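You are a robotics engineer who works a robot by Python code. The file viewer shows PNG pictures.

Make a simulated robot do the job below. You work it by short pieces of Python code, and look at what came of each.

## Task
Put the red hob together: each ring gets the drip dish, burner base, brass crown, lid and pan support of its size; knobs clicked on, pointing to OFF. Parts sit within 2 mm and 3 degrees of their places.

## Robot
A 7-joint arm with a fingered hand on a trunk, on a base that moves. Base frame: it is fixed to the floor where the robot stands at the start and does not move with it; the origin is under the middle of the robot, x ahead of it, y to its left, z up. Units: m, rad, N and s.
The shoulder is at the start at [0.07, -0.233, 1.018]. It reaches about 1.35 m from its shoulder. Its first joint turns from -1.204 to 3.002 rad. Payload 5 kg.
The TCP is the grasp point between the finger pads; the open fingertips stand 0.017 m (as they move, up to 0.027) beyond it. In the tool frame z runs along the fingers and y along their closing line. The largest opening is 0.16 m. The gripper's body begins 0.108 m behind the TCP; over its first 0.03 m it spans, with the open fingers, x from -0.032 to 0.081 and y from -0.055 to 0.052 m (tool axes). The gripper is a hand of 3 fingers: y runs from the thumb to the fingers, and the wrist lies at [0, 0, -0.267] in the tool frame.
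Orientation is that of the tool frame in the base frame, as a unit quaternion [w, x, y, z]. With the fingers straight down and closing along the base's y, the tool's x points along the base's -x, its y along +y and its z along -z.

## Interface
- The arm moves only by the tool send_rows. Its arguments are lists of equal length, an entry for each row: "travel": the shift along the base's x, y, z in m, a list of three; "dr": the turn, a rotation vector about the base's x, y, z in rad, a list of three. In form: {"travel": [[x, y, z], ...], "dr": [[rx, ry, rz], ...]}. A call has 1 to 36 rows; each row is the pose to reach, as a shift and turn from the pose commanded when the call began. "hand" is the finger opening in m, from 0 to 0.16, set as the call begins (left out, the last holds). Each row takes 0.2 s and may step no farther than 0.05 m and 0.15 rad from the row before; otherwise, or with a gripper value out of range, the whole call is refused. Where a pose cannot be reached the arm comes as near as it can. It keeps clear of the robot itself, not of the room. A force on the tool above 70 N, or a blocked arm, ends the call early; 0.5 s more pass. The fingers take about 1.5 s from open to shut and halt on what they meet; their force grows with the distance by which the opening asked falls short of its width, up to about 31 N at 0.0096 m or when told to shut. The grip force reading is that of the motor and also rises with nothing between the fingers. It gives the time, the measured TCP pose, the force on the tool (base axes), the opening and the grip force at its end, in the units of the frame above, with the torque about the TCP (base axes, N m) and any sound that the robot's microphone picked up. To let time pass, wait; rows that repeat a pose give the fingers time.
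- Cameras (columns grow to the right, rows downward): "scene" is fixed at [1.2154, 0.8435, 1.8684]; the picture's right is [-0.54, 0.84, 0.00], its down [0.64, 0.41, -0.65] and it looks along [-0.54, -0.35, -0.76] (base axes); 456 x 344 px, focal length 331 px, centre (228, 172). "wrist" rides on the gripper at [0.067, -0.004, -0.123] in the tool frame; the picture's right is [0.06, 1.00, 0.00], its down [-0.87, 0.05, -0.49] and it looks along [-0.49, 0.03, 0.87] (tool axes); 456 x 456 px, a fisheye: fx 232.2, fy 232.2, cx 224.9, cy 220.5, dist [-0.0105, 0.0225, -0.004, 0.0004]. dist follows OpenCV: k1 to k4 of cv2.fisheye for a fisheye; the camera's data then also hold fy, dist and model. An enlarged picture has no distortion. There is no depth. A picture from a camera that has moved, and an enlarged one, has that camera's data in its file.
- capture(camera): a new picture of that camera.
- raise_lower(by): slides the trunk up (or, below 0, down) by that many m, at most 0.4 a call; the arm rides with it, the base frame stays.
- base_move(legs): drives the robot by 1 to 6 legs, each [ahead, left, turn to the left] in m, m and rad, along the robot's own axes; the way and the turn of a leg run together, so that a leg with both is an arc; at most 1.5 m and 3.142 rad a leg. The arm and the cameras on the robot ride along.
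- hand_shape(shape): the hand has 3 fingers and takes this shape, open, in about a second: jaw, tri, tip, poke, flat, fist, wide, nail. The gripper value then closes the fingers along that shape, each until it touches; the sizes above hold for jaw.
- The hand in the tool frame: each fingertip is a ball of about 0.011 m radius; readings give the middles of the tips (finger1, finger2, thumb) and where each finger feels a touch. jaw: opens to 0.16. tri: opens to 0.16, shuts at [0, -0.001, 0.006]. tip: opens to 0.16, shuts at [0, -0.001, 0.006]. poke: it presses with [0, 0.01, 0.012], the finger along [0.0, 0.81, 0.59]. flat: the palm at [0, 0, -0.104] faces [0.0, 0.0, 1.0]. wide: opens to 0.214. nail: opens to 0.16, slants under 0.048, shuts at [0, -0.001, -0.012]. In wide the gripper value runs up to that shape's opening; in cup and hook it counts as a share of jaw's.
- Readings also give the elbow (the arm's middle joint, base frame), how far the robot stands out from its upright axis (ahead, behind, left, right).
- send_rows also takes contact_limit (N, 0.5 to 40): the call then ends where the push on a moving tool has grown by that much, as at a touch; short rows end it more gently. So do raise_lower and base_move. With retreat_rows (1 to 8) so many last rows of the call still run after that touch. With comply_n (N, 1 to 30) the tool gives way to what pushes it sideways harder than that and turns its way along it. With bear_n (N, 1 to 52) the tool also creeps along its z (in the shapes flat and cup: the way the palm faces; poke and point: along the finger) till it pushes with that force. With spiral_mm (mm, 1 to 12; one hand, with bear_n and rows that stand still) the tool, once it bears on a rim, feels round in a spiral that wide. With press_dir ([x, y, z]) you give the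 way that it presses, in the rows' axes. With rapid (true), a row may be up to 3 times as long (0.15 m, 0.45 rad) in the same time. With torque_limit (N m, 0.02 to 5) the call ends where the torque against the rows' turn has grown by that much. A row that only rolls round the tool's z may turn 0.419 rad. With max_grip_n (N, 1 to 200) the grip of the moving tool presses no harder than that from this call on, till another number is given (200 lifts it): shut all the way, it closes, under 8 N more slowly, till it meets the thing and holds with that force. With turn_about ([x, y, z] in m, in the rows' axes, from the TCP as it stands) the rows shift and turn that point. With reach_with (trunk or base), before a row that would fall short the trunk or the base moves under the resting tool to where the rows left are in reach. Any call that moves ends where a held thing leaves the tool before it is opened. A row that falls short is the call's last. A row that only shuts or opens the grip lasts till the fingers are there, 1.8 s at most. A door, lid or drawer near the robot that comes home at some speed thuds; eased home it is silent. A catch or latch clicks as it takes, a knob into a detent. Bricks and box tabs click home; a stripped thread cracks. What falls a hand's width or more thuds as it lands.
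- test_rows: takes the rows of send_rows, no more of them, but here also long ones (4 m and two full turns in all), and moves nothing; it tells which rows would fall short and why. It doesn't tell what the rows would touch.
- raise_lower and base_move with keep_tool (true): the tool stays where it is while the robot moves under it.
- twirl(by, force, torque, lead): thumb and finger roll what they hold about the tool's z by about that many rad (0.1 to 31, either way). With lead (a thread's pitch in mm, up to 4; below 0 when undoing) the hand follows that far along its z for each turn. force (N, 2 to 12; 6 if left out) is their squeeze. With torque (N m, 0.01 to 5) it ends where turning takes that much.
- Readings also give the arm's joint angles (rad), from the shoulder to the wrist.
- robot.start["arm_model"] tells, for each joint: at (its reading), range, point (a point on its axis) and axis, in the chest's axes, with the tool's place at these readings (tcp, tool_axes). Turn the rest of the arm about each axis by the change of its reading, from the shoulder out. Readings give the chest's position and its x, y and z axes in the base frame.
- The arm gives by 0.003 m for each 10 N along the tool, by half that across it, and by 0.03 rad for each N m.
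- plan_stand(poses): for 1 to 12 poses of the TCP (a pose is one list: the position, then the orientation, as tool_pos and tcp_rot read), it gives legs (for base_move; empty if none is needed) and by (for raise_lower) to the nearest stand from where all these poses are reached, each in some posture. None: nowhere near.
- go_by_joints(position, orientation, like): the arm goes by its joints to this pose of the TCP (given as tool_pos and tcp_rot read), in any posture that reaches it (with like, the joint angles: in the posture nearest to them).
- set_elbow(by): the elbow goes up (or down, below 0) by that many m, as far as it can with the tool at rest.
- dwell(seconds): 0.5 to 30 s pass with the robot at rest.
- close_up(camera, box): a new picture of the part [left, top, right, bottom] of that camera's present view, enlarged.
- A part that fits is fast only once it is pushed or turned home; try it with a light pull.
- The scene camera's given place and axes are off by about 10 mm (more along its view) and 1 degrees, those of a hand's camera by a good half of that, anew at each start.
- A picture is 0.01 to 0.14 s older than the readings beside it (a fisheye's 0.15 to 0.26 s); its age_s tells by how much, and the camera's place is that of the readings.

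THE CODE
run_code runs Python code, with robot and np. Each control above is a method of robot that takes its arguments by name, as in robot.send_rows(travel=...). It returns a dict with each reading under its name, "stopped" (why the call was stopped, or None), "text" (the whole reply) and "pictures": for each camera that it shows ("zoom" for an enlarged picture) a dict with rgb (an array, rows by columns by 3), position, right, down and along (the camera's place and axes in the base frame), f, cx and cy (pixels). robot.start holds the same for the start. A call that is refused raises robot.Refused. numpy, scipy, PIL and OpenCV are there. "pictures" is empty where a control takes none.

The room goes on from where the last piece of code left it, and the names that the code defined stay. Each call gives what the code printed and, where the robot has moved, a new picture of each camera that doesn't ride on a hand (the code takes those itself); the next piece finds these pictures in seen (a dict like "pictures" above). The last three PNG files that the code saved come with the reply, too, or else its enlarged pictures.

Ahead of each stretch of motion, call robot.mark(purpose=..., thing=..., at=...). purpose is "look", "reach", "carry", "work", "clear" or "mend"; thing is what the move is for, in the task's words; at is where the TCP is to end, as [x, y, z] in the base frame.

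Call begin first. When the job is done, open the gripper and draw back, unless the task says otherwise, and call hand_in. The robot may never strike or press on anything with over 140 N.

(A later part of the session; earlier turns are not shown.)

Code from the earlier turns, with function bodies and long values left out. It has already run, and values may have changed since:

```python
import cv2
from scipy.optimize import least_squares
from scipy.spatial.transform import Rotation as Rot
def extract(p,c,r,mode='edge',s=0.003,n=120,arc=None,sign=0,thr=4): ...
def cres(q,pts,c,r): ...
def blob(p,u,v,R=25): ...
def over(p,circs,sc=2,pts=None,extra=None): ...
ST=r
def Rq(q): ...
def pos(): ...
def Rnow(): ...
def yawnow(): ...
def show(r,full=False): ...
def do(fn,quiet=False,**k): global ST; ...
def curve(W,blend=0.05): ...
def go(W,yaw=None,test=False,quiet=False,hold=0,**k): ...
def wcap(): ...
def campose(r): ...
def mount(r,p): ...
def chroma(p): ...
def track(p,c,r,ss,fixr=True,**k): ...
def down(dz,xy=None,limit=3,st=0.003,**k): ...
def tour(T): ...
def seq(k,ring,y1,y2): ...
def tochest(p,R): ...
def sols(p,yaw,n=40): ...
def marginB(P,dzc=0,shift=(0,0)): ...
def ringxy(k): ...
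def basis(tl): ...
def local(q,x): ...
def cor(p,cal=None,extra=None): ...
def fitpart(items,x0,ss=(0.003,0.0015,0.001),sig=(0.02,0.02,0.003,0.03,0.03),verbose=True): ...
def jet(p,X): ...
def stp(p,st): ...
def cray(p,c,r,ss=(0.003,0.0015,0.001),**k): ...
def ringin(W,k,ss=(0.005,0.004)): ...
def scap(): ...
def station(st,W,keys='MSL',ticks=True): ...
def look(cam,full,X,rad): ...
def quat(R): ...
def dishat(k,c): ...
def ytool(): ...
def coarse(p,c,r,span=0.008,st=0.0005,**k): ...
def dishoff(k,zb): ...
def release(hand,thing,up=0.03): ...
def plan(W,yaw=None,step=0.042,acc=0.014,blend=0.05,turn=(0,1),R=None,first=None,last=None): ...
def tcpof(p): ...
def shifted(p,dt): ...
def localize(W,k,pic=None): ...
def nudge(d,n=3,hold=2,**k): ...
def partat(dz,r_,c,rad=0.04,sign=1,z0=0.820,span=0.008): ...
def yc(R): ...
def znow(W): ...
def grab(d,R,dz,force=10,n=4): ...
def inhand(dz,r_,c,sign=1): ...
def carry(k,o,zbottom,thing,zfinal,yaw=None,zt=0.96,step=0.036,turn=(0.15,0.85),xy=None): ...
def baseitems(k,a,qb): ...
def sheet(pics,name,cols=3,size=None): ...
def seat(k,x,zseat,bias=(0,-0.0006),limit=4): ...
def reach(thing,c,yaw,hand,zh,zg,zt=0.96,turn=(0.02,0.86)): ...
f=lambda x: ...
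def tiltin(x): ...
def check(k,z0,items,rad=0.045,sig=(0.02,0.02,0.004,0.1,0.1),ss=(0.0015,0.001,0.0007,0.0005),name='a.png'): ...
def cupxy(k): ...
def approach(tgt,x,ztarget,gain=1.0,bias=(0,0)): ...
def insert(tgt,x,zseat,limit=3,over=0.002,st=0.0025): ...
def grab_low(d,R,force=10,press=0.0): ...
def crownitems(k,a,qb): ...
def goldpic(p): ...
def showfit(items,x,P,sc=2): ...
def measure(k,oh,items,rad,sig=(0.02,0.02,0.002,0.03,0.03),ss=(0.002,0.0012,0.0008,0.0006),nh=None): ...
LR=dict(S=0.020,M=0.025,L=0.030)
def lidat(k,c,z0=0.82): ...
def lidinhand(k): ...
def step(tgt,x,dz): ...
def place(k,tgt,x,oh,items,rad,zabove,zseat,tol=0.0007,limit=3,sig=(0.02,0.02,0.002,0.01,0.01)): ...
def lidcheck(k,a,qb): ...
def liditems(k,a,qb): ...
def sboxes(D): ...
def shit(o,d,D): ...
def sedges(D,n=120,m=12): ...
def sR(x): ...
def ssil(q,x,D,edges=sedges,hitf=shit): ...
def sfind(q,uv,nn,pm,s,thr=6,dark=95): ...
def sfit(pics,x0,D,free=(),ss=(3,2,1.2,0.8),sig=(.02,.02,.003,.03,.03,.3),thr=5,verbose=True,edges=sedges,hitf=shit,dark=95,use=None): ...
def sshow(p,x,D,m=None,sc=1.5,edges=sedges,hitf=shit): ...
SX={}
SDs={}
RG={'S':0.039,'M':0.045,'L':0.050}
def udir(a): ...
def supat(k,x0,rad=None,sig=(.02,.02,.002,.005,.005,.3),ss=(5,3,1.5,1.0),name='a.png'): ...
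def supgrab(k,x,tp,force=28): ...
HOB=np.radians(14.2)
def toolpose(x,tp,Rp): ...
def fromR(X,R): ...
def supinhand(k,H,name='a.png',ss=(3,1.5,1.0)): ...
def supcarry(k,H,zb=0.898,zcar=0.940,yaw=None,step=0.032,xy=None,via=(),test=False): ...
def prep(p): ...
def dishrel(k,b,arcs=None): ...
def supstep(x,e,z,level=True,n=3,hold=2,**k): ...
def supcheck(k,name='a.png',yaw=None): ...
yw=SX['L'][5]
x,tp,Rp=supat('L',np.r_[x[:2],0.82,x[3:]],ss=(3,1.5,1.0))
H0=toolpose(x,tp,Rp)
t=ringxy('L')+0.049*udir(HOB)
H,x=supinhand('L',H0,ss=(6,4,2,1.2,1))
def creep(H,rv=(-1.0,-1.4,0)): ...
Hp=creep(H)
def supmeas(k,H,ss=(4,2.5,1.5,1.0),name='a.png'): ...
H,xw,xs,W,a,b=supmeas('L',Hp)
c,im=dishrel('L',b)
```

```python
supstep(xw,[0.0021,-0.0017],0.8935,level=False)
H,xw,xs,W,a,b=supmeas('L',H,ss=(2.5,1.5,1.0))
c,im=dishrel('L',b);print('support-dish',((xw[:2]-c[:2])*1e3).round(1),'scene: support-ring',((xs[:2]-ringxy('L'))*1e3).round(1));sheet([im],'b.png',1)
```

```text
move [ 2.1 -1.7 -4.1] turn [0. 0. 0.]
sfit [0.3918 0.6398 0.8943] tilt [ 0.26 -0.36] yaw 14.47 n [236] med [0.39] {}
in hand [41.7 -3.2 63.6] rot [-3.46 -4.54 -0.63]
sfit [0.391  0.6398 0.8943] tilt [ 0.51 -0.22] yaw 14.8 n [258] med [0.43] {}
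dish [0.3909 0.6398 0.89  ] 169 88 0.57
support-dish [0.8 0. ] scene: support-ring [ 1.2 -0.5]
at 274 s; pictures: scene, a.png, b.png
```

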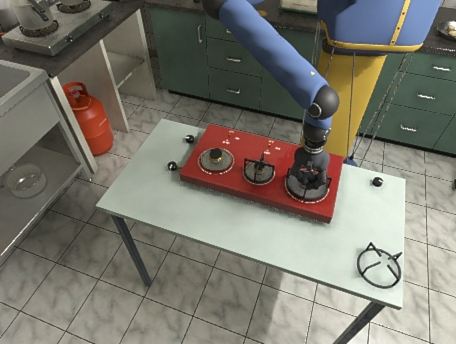

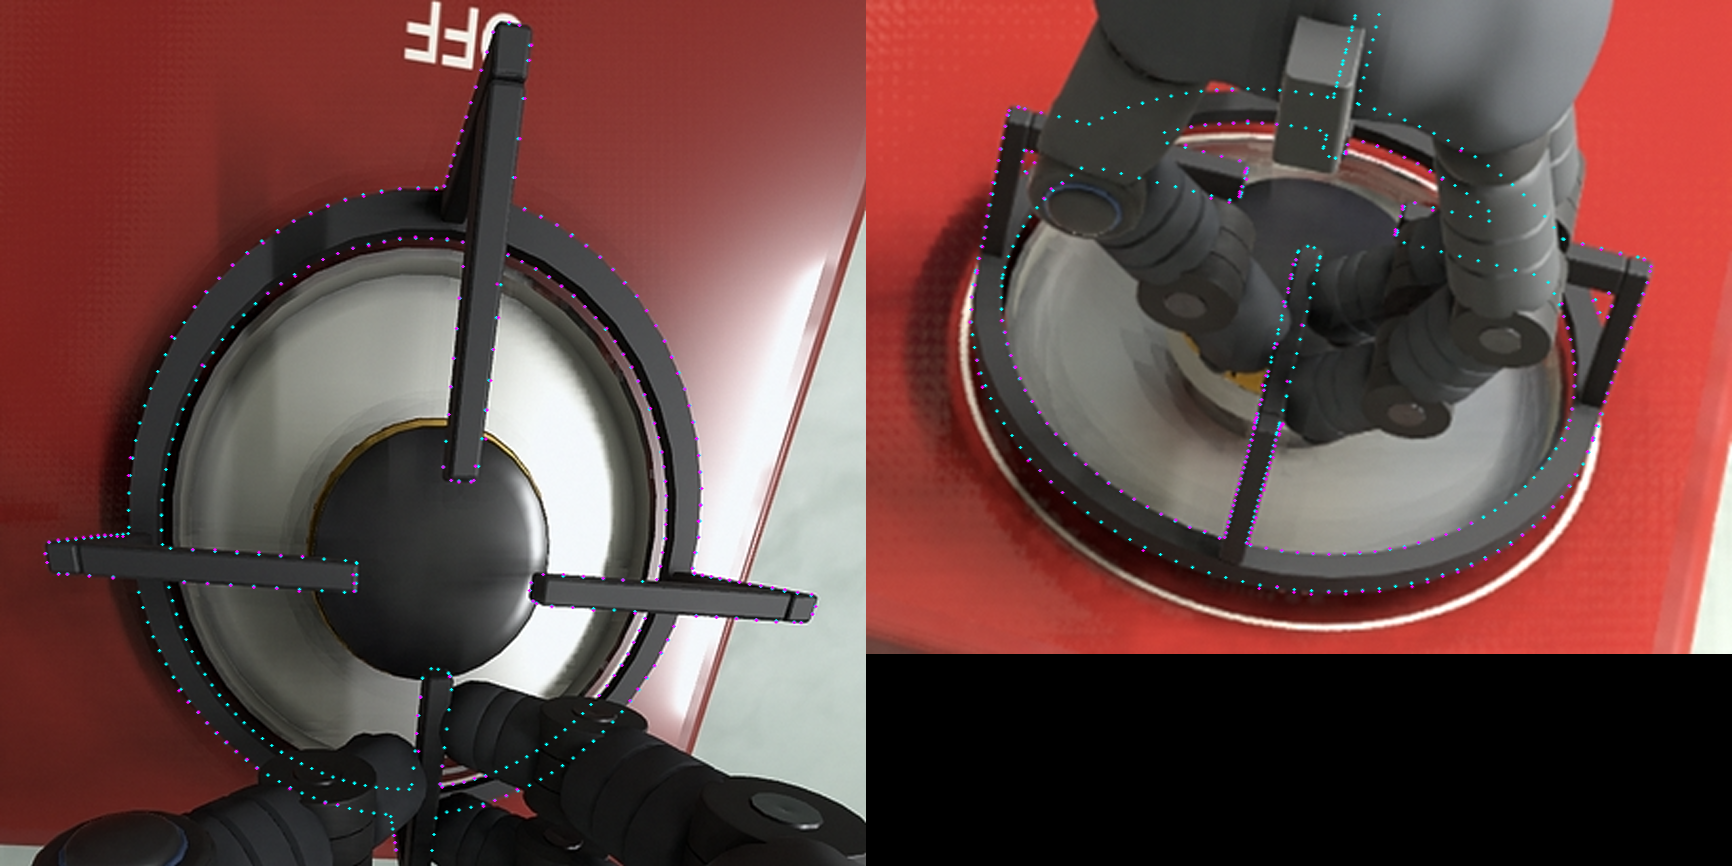

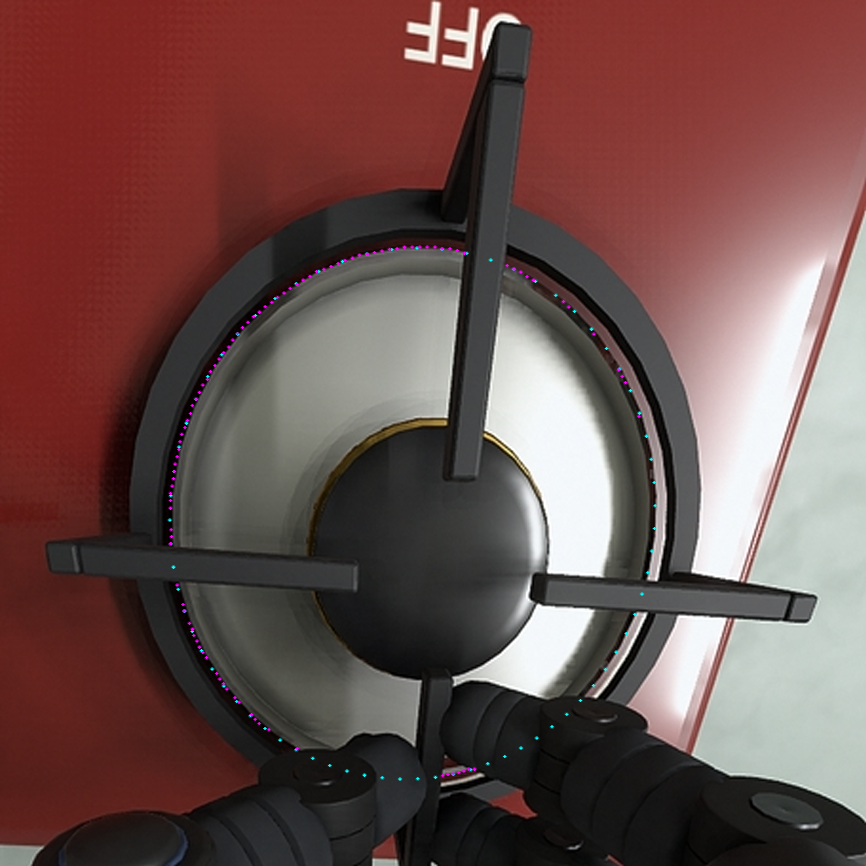

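```python
z0=pos()[2]
T=[[-0.0007,0,-0.0015],[-0.0009,0,-0.003],[-0.0009,0,-0.005],[-0.0009,0,-0.0075],[-0.0009,0,-0.0075]]
r=do('send_rows',travel=T,dr=[[0,0,0]]*len(T),contact_limit=2.0)
print('sank',z0-pos()[2])
H,xw,xs,W,a,b=supmeas('L',H,ss=(2.5,1.5,1.0))
print('scene: support-ring',((xs[:2]-ringxy('L'))*1e3).round(1))
```

```text
t: 274.9; tool_pos: [0.4346, 0.6515, 0.9478]; force: [0.3, -0.1, -2.8]; torque: [-0.01, -0.11, 0.0]; gripper_width: 0.0028; finger_force: 30.7; fingertips: [[0.0145, 0.011, 0.0058], [-0.0149, 0.0105, 0.0055], [-0.0002, -0.0117, 0.0038]]; touch: [[0.015, 0.0048, 0.0068], [-0.0151, 0.0042, 0.0053], [0.0001, -0.0019, 0.0038]]; joint angles: [1.611, 0.759, -1.974, 1.73, -1.168, 0.066, 1.171]; joints allow a turn about the tool's z of: [1.92, -4.363] | yaw 15.03 lean [-98.4  43.3]
sank 0.007900000000000018
sfit [0.3896 0.6397 0.8874] tilt [ 0.18 -0.08] yaw 14.82 n [241] med [0.44] {}
in hand [41.8 -3.8 63.6] rot [-3.71 -4.53 -0.32]
sfit [0.3891 0.6399 0.8874] tilt [ 0.39 -0.04] yaw 14.89 n [233] med [0.4] {}
scene: support-ring [-0.7 -0.3]
at 275 s; pictures: scene, a.png
```

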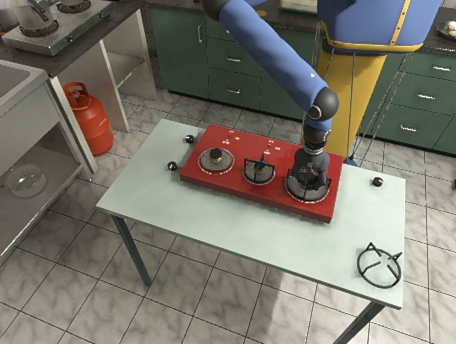

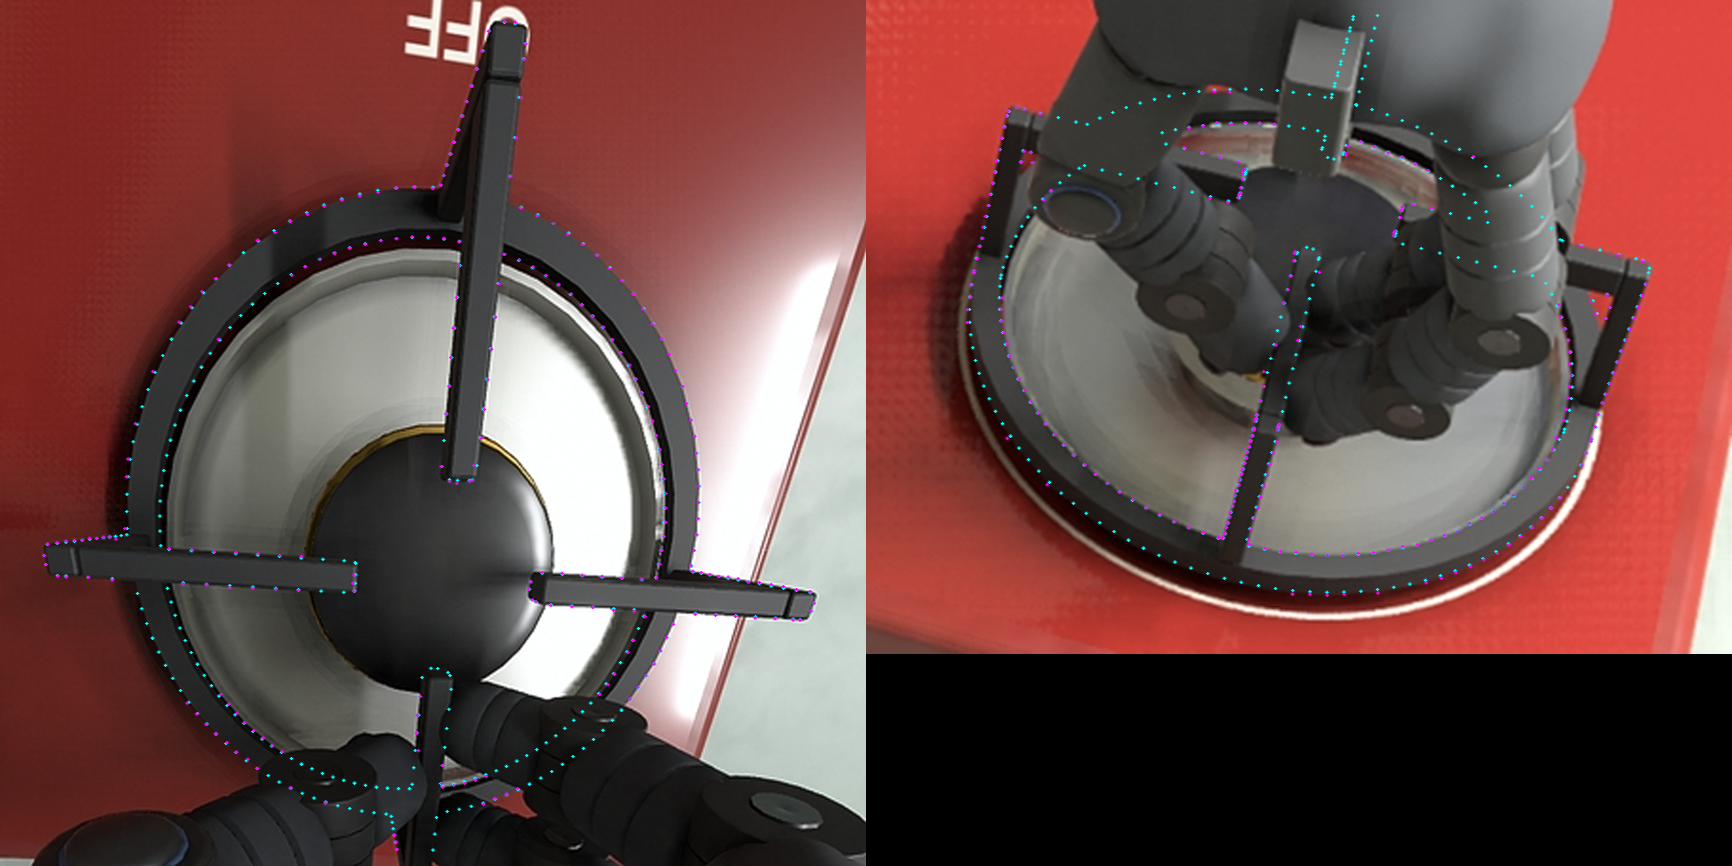

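```python
z0=pos()[2]
T=[[0,0,-0.003],[0,0,-0.0055],[0,0,-0.0075],[0,0,-0.0092]]
r=do('send_rows',travel=T,dr=[[0,0,0]]*len(T),contact_limit=2.5)
print('sank',z0-pos()[2])
H,xw,xs,W,a,b=supmeas('L',H,ss=(2.5,1.5,1.0))
print('scene: support-ring',((xs[:2]-ringxy('L'))*1e3).round(1))
```

```text
t: 276.4; tool_pos: [0.4361, 0.6506, 0.9405]; force: [1.1, -0.6, -2.4]; torque: [0.0, -0.1, -0.02]; gripper_width: 0.0028; finger_force: 30.7; fingertips: [[0.0145, 0.011, 0.0058], [-0.0149, 0.0105, 0.0055], [-0.0002, -0.0117, 0.0038]]; touch: [[0.0152, 0.0041, 0.0058], [-0.015, 0.0039, 0.0042], [0.0011, -0.0022, 0.0032]]; joint angles: [1.6, 0.759, -1.974, 1.723, -1.162, 0.061, 1.166]; joints allow a turn about the tool's z of: [1.92, -4.363]; stopped in row 4: the force on the tool changed by as much as was asked; the commanded pose now lies on the row's line, as far along as the tool got | yaw 15.03 lean [-98.4  43.3]
sank 0.007299999999999973
sfit [0.3916 0.6385 0.8802] tilt [-0.14  0.  ] yaw 14.78 n [208] med [0.46] {}
in hand [41.6 -3.9 63.5] rot [-3.89 -4.79 -0.34]
sfit [0.3913 0.6395 0.8817] tilt [0.43 0.03] yaw 14.79 n [198] med [0.42] {}
scene: support-ring [ 1.6 -0.8]
at 276 s; pictures: scene, a.png
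```

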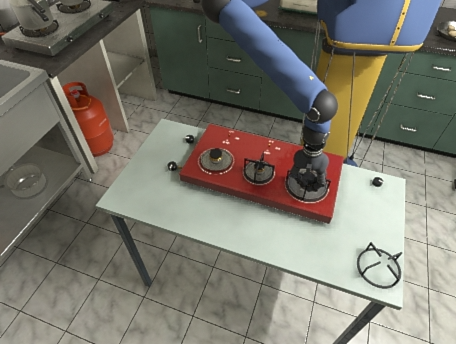

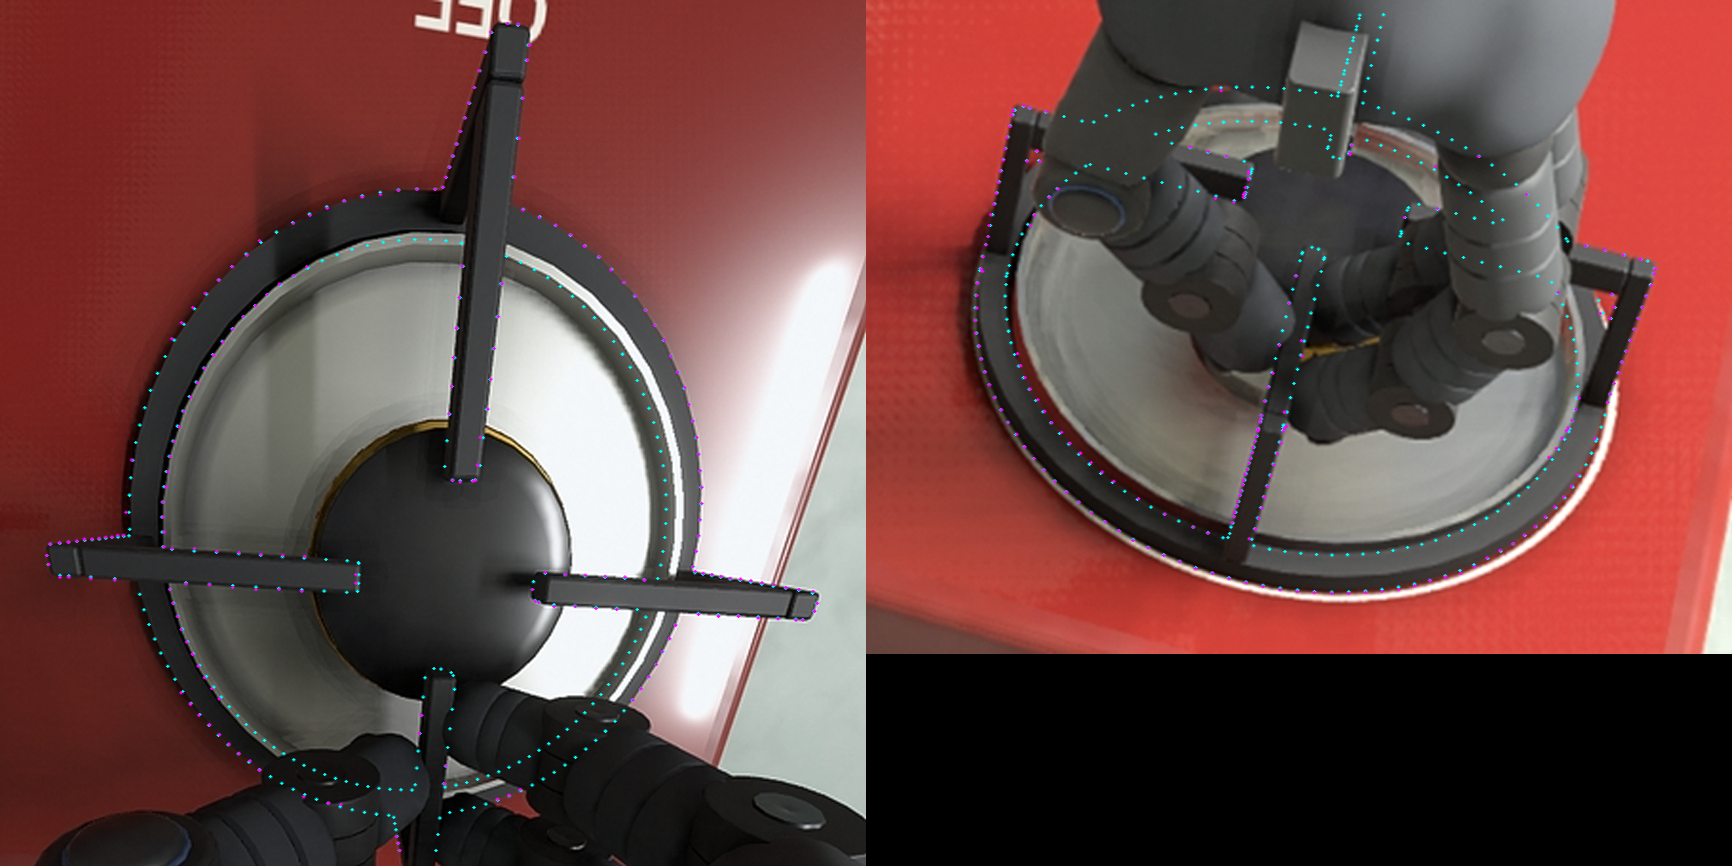

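```python
def rimfit(k,b,c0=None):
    R_={'S':0.052,'M':0.062,'L':0.072}[k];q=dict(cor(b),fixed=True);c=np.r_[ringxy(k) if c0 is None else c0,0.890]
    for s in(0.003,0.002,0.0012):
        pts=extract(q,c,R_,s=s,n=240,sign=-1,thr=8)
        so=least_squares(lambda v:np.r_[cres(q,pts,v,R_),(v[2]-0.89)/0.002],c,loss='cauchy',f_scale=0.5,x_scale=1e-3);c=so.x
    e=np.abs(so.fun[:-1]);print('dish',c.round(4),len(pts),(e<0.6).sum(),np.median(e).round(2))
    return c,over(b,[(c,R_)],1.9,pts[e<0.8])
c,im=rimfit('L',b)
q=dict(cor(b),fixed=True)
xl,P=fitpart([(q,0.012,LR['L']-0.0003,dict(arc=('far',75),sign=1,thr=2.5)),(q,0.005,LR['L'],dict(arc=('near',70),sign=1,thr=2.5))],[*ringxy('L'),0.9102,0,0],sig=(.02,.02,2e-3,1e-3,1e-3))
print('support-dish',((xw[:3]-c)*1e3).round(1),'support-lid',((xw[:3]-xl[:3])*1e3).round(1))
x2,_,Ms=sfit([prep(a)],np.r_[xs[:2],0.8802,xw[3:]],SDs['L'],ss=(2.5,1.5,1.0),sig=(.005,.005,.00003,.003,.003,.01),dark=125,use=lambda qi,K:(K!=2)&(K!=3));print(((x2[:2]-ringxy('L'))*1e3).round(1))
sheet([im],'a.png',1)
```

```text
dish [0.3917 0.64   0.8897] 178 170 0.15
fit [0.3906 0.6378 0.914 ] tilt deg [-0. -0.] n [40, 39] med [0.63, 0.58]
support-dish [-0.1 -1.5 -9.5] support-lid [  1.    0.7 -33.8]
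sfit [0.3905 0.6393 0.8802] tilt [ 0.11 -0.  ] yaw 14.8 n [165] med [0.45] {}
[ 0.8 -1. ]
at 276 s; pictures: a.png
```

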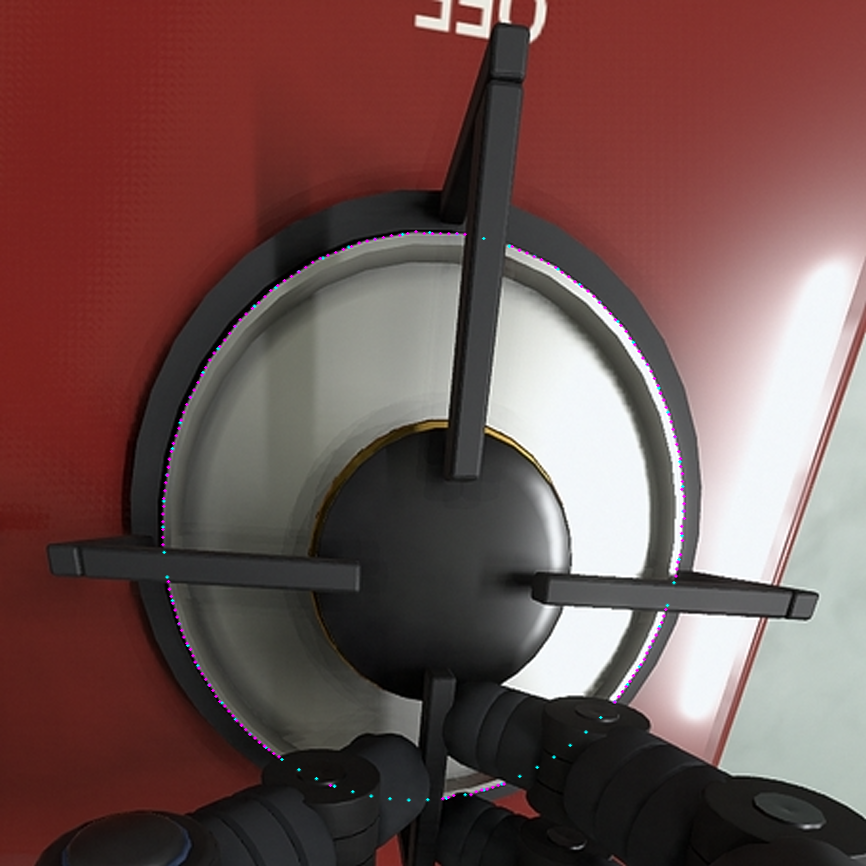

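```python
T=[[-0.0003,0.0005,0],[-0.0003,0.0005,-0.0003],[-0.0003,0.0005,-0.0003],[-0.0003,0.0005,-0.0003]]
r=do('send_rows',travel=T,dr=[[0,0,0]]*len(T))
H,xw,xs,W,a,b=supmeas('L',H,ss=(2.5,1.5,1.0))
c,im=rimfit('L',b);print('support-dish',((xw[:3]-c)*1e3).round(1))
x2,_,Ms=sfit([prep(a)],np.r_[xs[:2],0.8799,xw[3:]],SDs['L'],ss=(2.5,1.5,1.0),sig=(.005,.005,.00003,.003,.003,.01),dark=125,use=lambda qi,K:(K!=2)&(K!=3));print(((x2[:2]-ringxy('L'))*1e3).round(1))
```

```text
t: 277.3; tool_pos: [0.4353, 0.6532, 0.9401]; force: [0.4, 0.5, -1.5]; mean force: [-0.44, -0.41, -1.54]; torque: [0.01, -0.12, -0.03]; gripper_width: 0.0028; finger_force: 31.0; fingertips: [[0.0145, 0.011, 0.0058], [-0.0149, 0.0105, 0.0055], [-0.0002, -0.0117, 0.0038]]; touch: [[0.0148, 0.0035, 0.0054], [-0.0157, 0.0042, 0.0054], [-0.0003, -0.0025, 0.0046]]; joint angles: [1.6, 0.757, -1.974, 1.719, -1.162, 0.061, 1.166]; joints allow a turn about the tool's z of: [1.92, -4.363] | yaw 15.03 lean [-98.4  43.3]
sfit [0.3925 0.6394 0.8812] tilt [-0.35  0.38] yaw 14.99 n [202] med [0.43] {}
in hand [41.6 -4.5 62.3] rot [-4.35 -4.88 -0.18]
sfit [0.3912 0.6403 0.8812] tilt [0.13 0.06] yaw 15.05 n [207] med [0.33] {}
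dish [0.3922 0.6403 0.8895] 176 169 0.19
support-dish [ 0.3 -0.9 -8.3]
sfit [0.3906 0.6402 0.8799] tilt [-0.28 -0.06] yaw 15.06 n [161] med [0.28] {}
[ 0.9 -0.1]
at 277 s; pictures: scene, a.png
```

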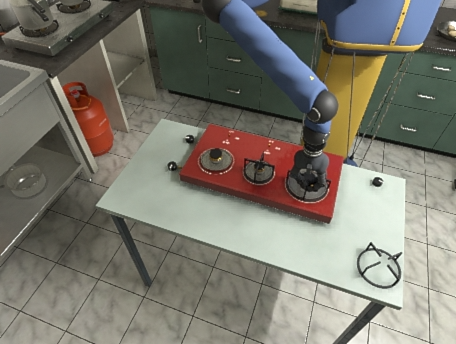

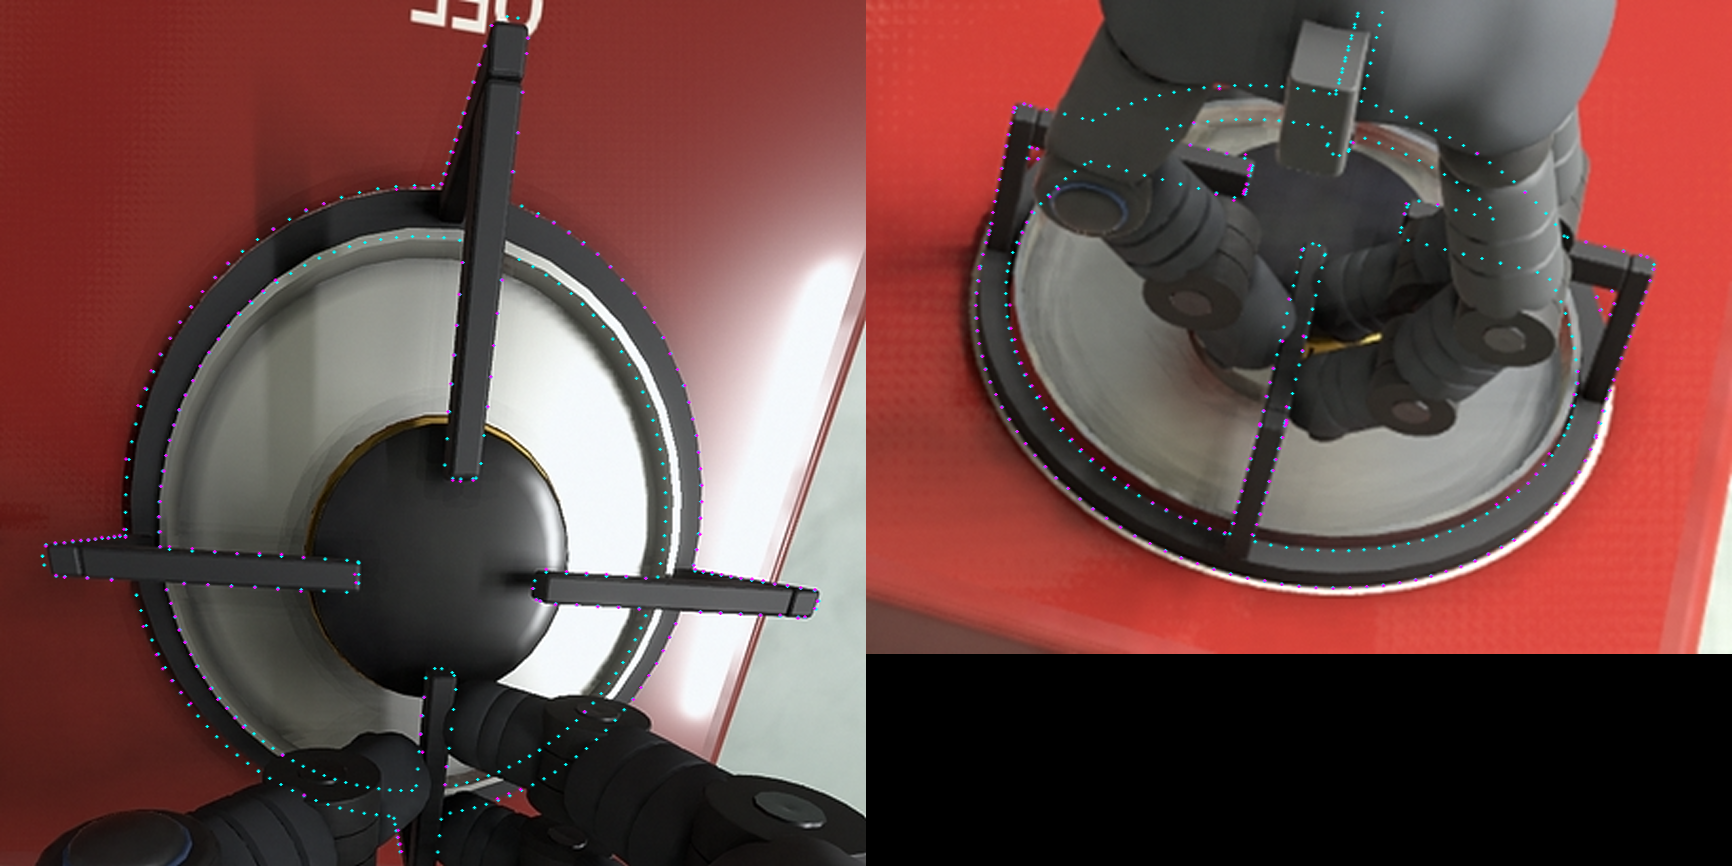

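```python
release(0.03,'large pan support',up=0.036);show(ST)
xs,xw,a,b=supcheck('L')
c,im=rimfit('L',b);print('support-dish',((xw[:3]-c)*1e3).round(1))
W=wcap();zb=look('wrist',W,[*c[:2],0.92],0.04)
sheet([cv2.resize(p['rgb'],None,fx=1.9,fy=1.9,interpolation=cv2.INTER_CUBIC) for p in(zb,a)],'b.png',2)
```

```text
t: 279.8; tool_pos: [0.4353, 0.6525, 0.9751]; force: [0.6, 0.0, -0.8]; torque: [0.04, 0.02, 0.02]; gripper_width: 0.0283; finger_force: 0.1; fingertips: [[0.0155, 0.0244, 0.0067], [-0.0142, 0.0256, 0.0063], [0.0001, -0.0267, 0.0049]]; joint angles: [1.635, 0.768, -1.95, 1.744, -1.206, 0.087, 1.178]; joints allow a turn about the tool's z of: [1.92, -4.363] | yaw 15.02 lean [-100.4   43. ]
sfit [0.3903 0.6402 0.8797] tilt [0.15 0.02] yaw 15.13 n [195] med [0.32] {}
sfit [0.3923 0.6396 0.8788] tilt [-0.06  0.  ] yaw 15.0 n [206] med [0.36] {}
scene: off ring [ 0.6 -0.1]
dish [0.3921 0.6399 0.8886] 195 190 0.13
support-dish [ 0.2 -0.3 -9.8]
at 280 s; pictures: scene, a.png, b.png
```

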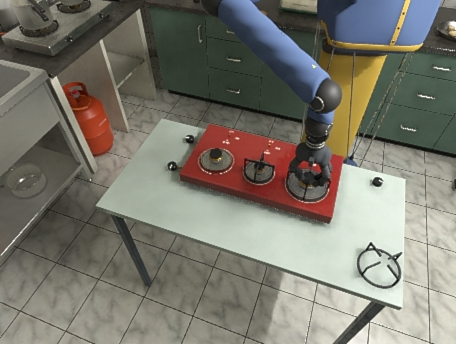

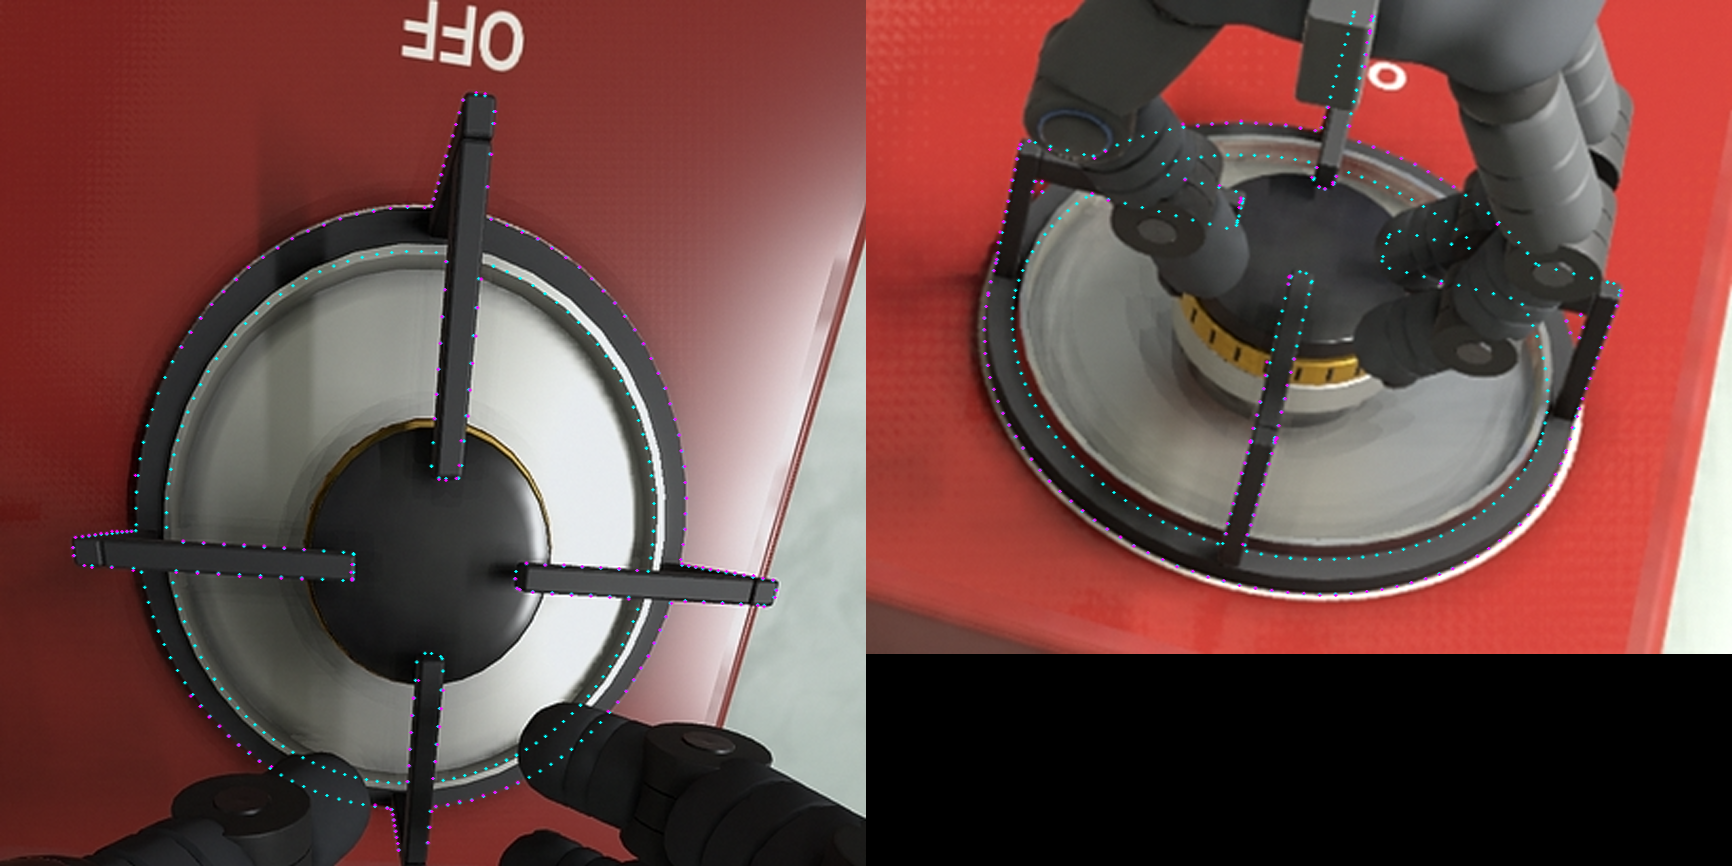

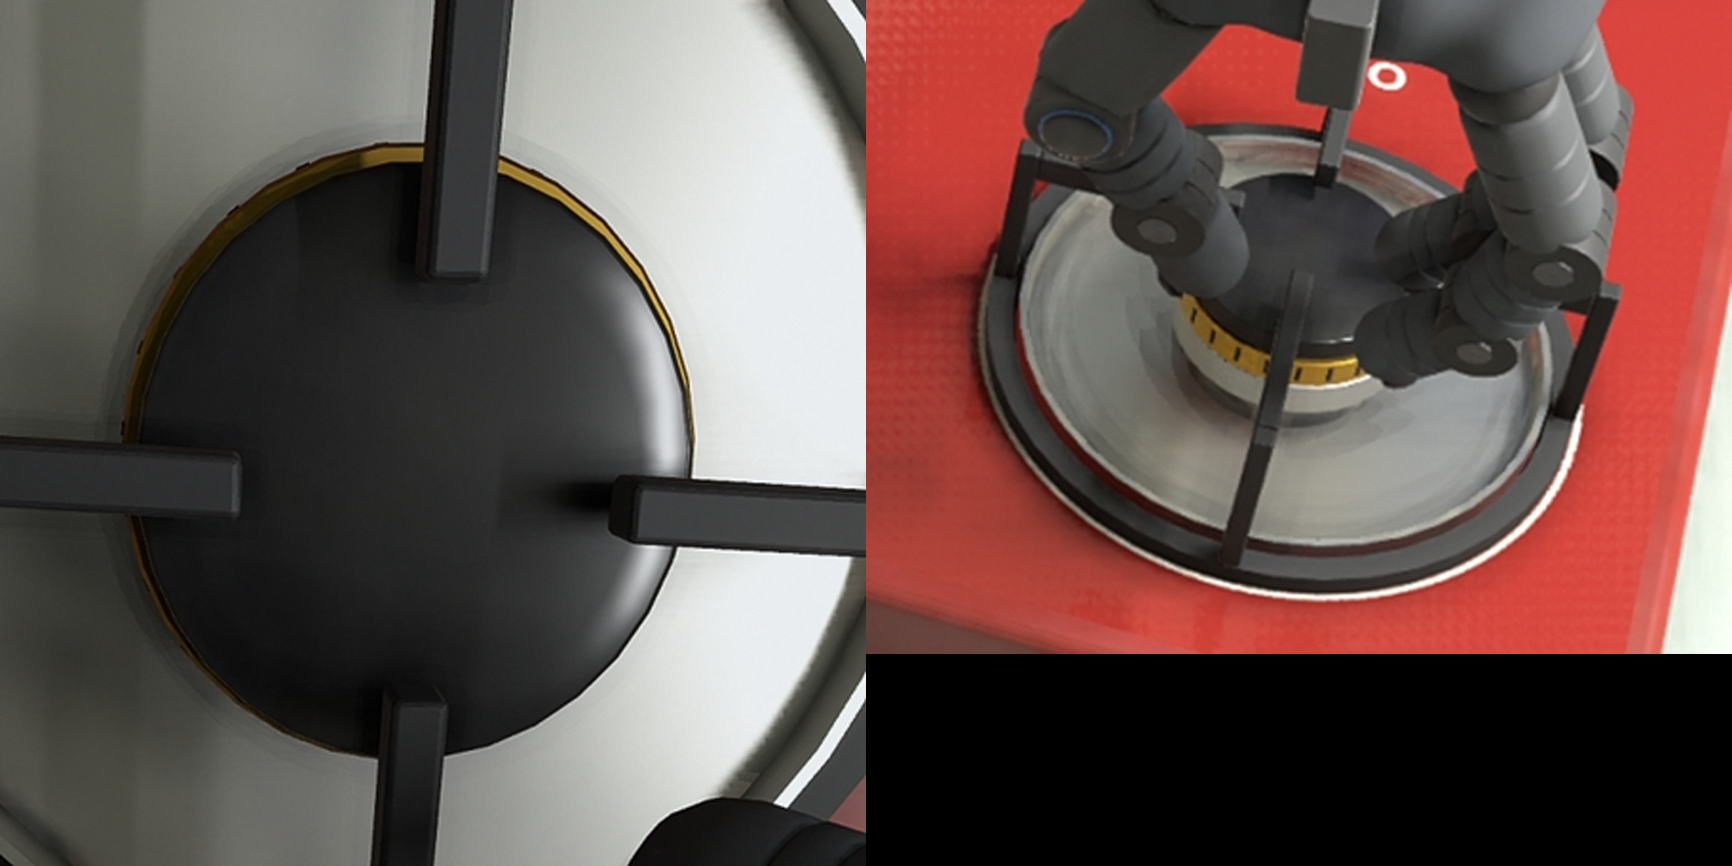

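```python
RG['M']=0.045
for yw in (SX['M'][5],SX['M'][5]+np.pi/2):
    c=SX['M'][:2]+RG['M']*udir(yw);print(c,np.degrees(yw))
    go([[*pos()[:2],0.98],[*c,0.98],[*c,0.88]],yaw=np.degrees(yw),blend=[0.02,0.04],test=True)
```

```text
[0.56753828 0.95343428] -33.89808318923903
12 every row is in reach
fingertips at the last pose, as now bent (base frame): [[0.569, 0.982, 0.873], [0.594, 0.965, 0.875], [0.553, 0.93, 0.876]]
[0.55528417 1.01588295] 56.10191681076097
14 every row is in reach
fingertips at the last pose, as now bent (base frame): [[0.526, 1.017, 0.873], [0.543, 1.042, 0.875], [0.578, 1.0, 0.876]]
at 280 s; pictures: scene
```

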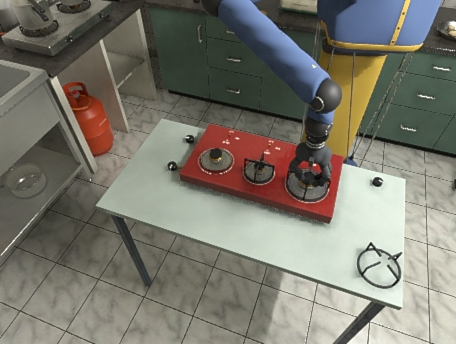

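```python
yw=SX['M'][5];c=SX['M'][:2]+RG['M']*udir(yw)
r=reach('medium pan support',c,np.degrees(yw),0.03,0.912,0.880,zt=0.978)
x,tp,Rp=supat('M',SX['M'])
print('tcp pic',tp,'yaw pic',np.degrees(np.arctan2(-Rp[1,0],-Rp[0,0])),'grip point off',((x[:2]+RG['M']*udir(x[5])-tp[:2])*1e3).round(1))
```

```text
t: 283.3; tool_pos: [0.5671, 0.953, 0.9132]; force: [0.3, 0.2, 0.4]; torque: [0.02, 0.0, 0.03]; gripper_width: 0.0284; finger_force: 0.2; fingertips: [[0.0155, 0.0244, 0.0067], [-0.0142, 0.0256, 0.0063], [0.0001, -0.0267, 0.0049]]; joint angles: [1.489, 0.094, -1.967, 0.742, -1.232, 0.232, 1.775]; joints allow a turn about the tool's z of: [1.396, -5.061] | yaw -33.83 lean [-5.  -2.7]
sfit [0.5317 0.9769 0.8199] tilt [-0.1   0.01] yaw -33.91 n [320] med [0.32] {}
tcp pic [0.5684927  0.95139621 0.9132928 ] yaw pic -33.90324385519657 grip point off [0.5 0.4]
at 283 s; pictures: scene, a.png
```

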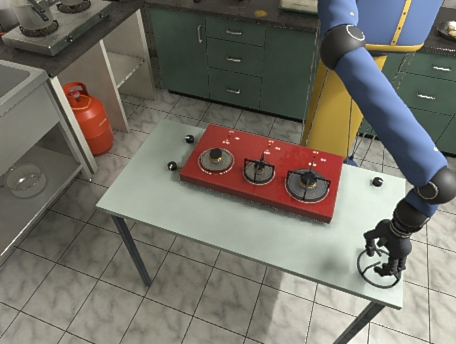

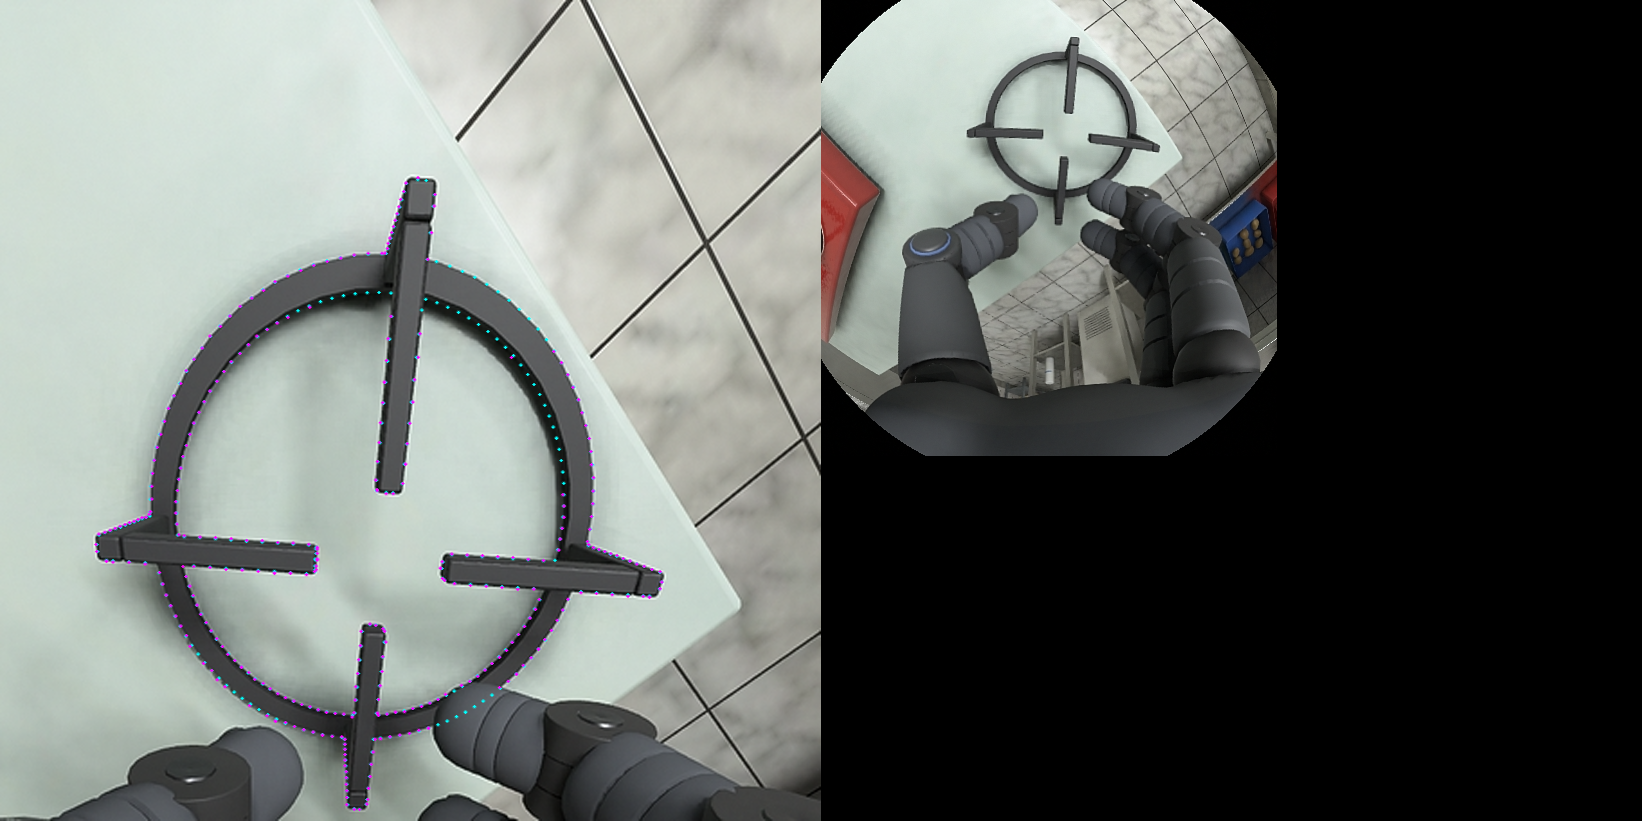

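```python
r=supgrab('M',x,tp,force=32)
x,tp,Rp=supat('M',np.r_[x[:2],0.82,x[3:]],ss=(3,1.5,1.0))
H0=toolpose(x,tp,Rp);print('in hand',(H0[0]*1e3).round(1),np.degrees(Rot.from_matrix(np.diag([-1.,1,-1])@H0[1]).as_rotvec()).round(2))
Hp=creep(H0,(-3.5,-3.9,-0.7));print((Hp[0]*1e3).round(1))
supcarry('M',Hp,zb=0.900,zcar=0.962,step=0.036,test=True)
```

```text
at [0.568  0.9547 0.8792] [0.8, -0.2, 0.4] None
t: 286.5; tool_pos: [0.5678, 0.9548, 0.8787]; force: [0.3, -0.4, -1.1]; mean force: [0.0, -0.08, -0.16]; torque: [0.06, -0.05, -0.04]; gripper_width: 0.0003; finger_force: 30.9; fingertips: [[0.0146, 0.011, 0.0069], [-0.0147, 0.0109, 0.0057], [0.0007, -0.0112, 0.0052]]; touch: [[0.0152, 0.0033, 0.0059], [-0.0153, 0.0037, 0.005], [0.0004, -0.0038, 0.0059]]; joint angles: [1.445, 0.066, -1.979, 0.672, -1.206, 0.234, 1.745]; joints allow a turn about the tool's z of: [1.571, -5.061] | yaw -33.83 lean [-2.5 -1.3]
sfit [0.5317 0.9773 0.8196] tilt [-0.23  0.05] yaw -33.55 n [268] med [0.27] {}
in hand [45.2 -0.7 58.9] [ 0.21 -0.11  0.31]
[41.5 -3.4 61.7]
30 every row is in reach
fingertips at the last pose, as now bent (base frame): [[0.505, 0.298, 0.955], [0.534, 0.306, 0.953], [0.525, 0.28, 0.954]]
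at 287 s; pictures: scene, a.png
```

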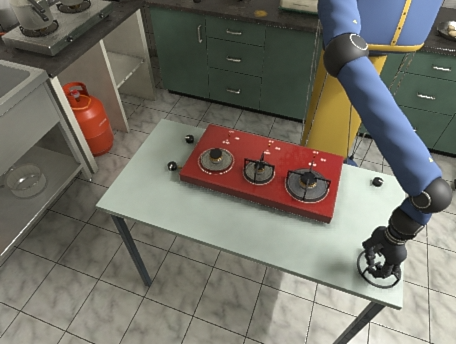

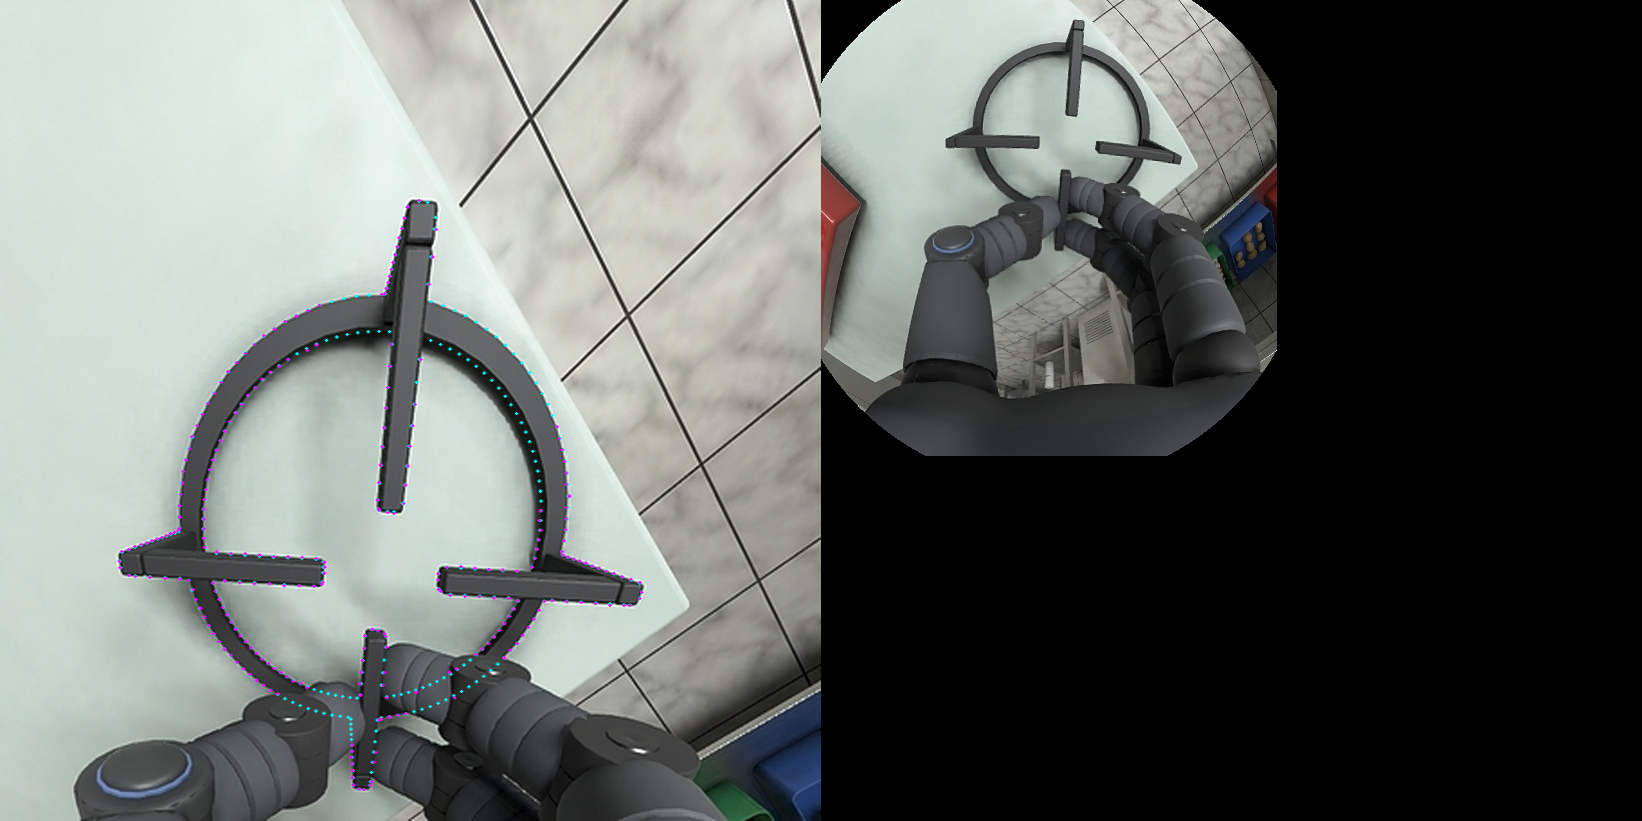

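```python
Hp=creep(H0,(-2.2,-3.9,-0.5))
r=supcarry('M',Hp,zb=0.900,zcar=0.962,step=0.036)
H,xw,xs,W,a,b=supmeas('M',Hp,ss=(6,4,2.5,1.5,1.0))
c,im=dishrel('M',b);print('support-dish',((xw[:2]-c[:2])*1e3).round(1),'scene: support-ring',((xs[:2]-ringxy('M'))*1e3).round(1));sheet([im],'b.png',1)
```

```text
t: 293.2; tool_pos: [0.523, 0.2916, 0.9602]; force: [0.0, -0.3, -2.0]; mean force: [-0.02, 0.19, -2.25]; torque: [0.04, -0.16, -0.03]; gripper_width: 0.0004; finger_force: 30.9; fingertips: [[0.0146, 0.011, 0.0069], [-0.0147, 0.0109, 0.0057], [0.0002, -0.0111, 0.0045]]; touch: [[0.0155, 0.0031, 0.0066], [-0.015, 0.0027, 0.0054], [0.0005, -0.0032, 0.0053]]; joint angles: [1.834, 1.206, -2.246, 1.656, -1.169, 0.117, 0.66]; joints allow a turn about the tool's z of: [2.269, -3.665] | yaw 14.18 lean [-72.6  17.1]
sfit [0.4795 0.2793 0.9006] tilt [-0.67  0.55] yaw 14.08 n [272] med [0.4] {}
in hand [41.  -3.3 62.2] rot [-2.64 -4.23 -0.09]
sfit [0.4786 0.2792 0.8996] tilt [-0.73  0.78] yaw 14.21 n [221] med [0.36] {}
dish [0.4769 0.2807 0.89  ] 179 132 0.36
support-dish [ 2.6 -1.4] scene: support-ring [ 0.5 -1.5]
at 293 s; pictures: scene, a.png, b.png
```

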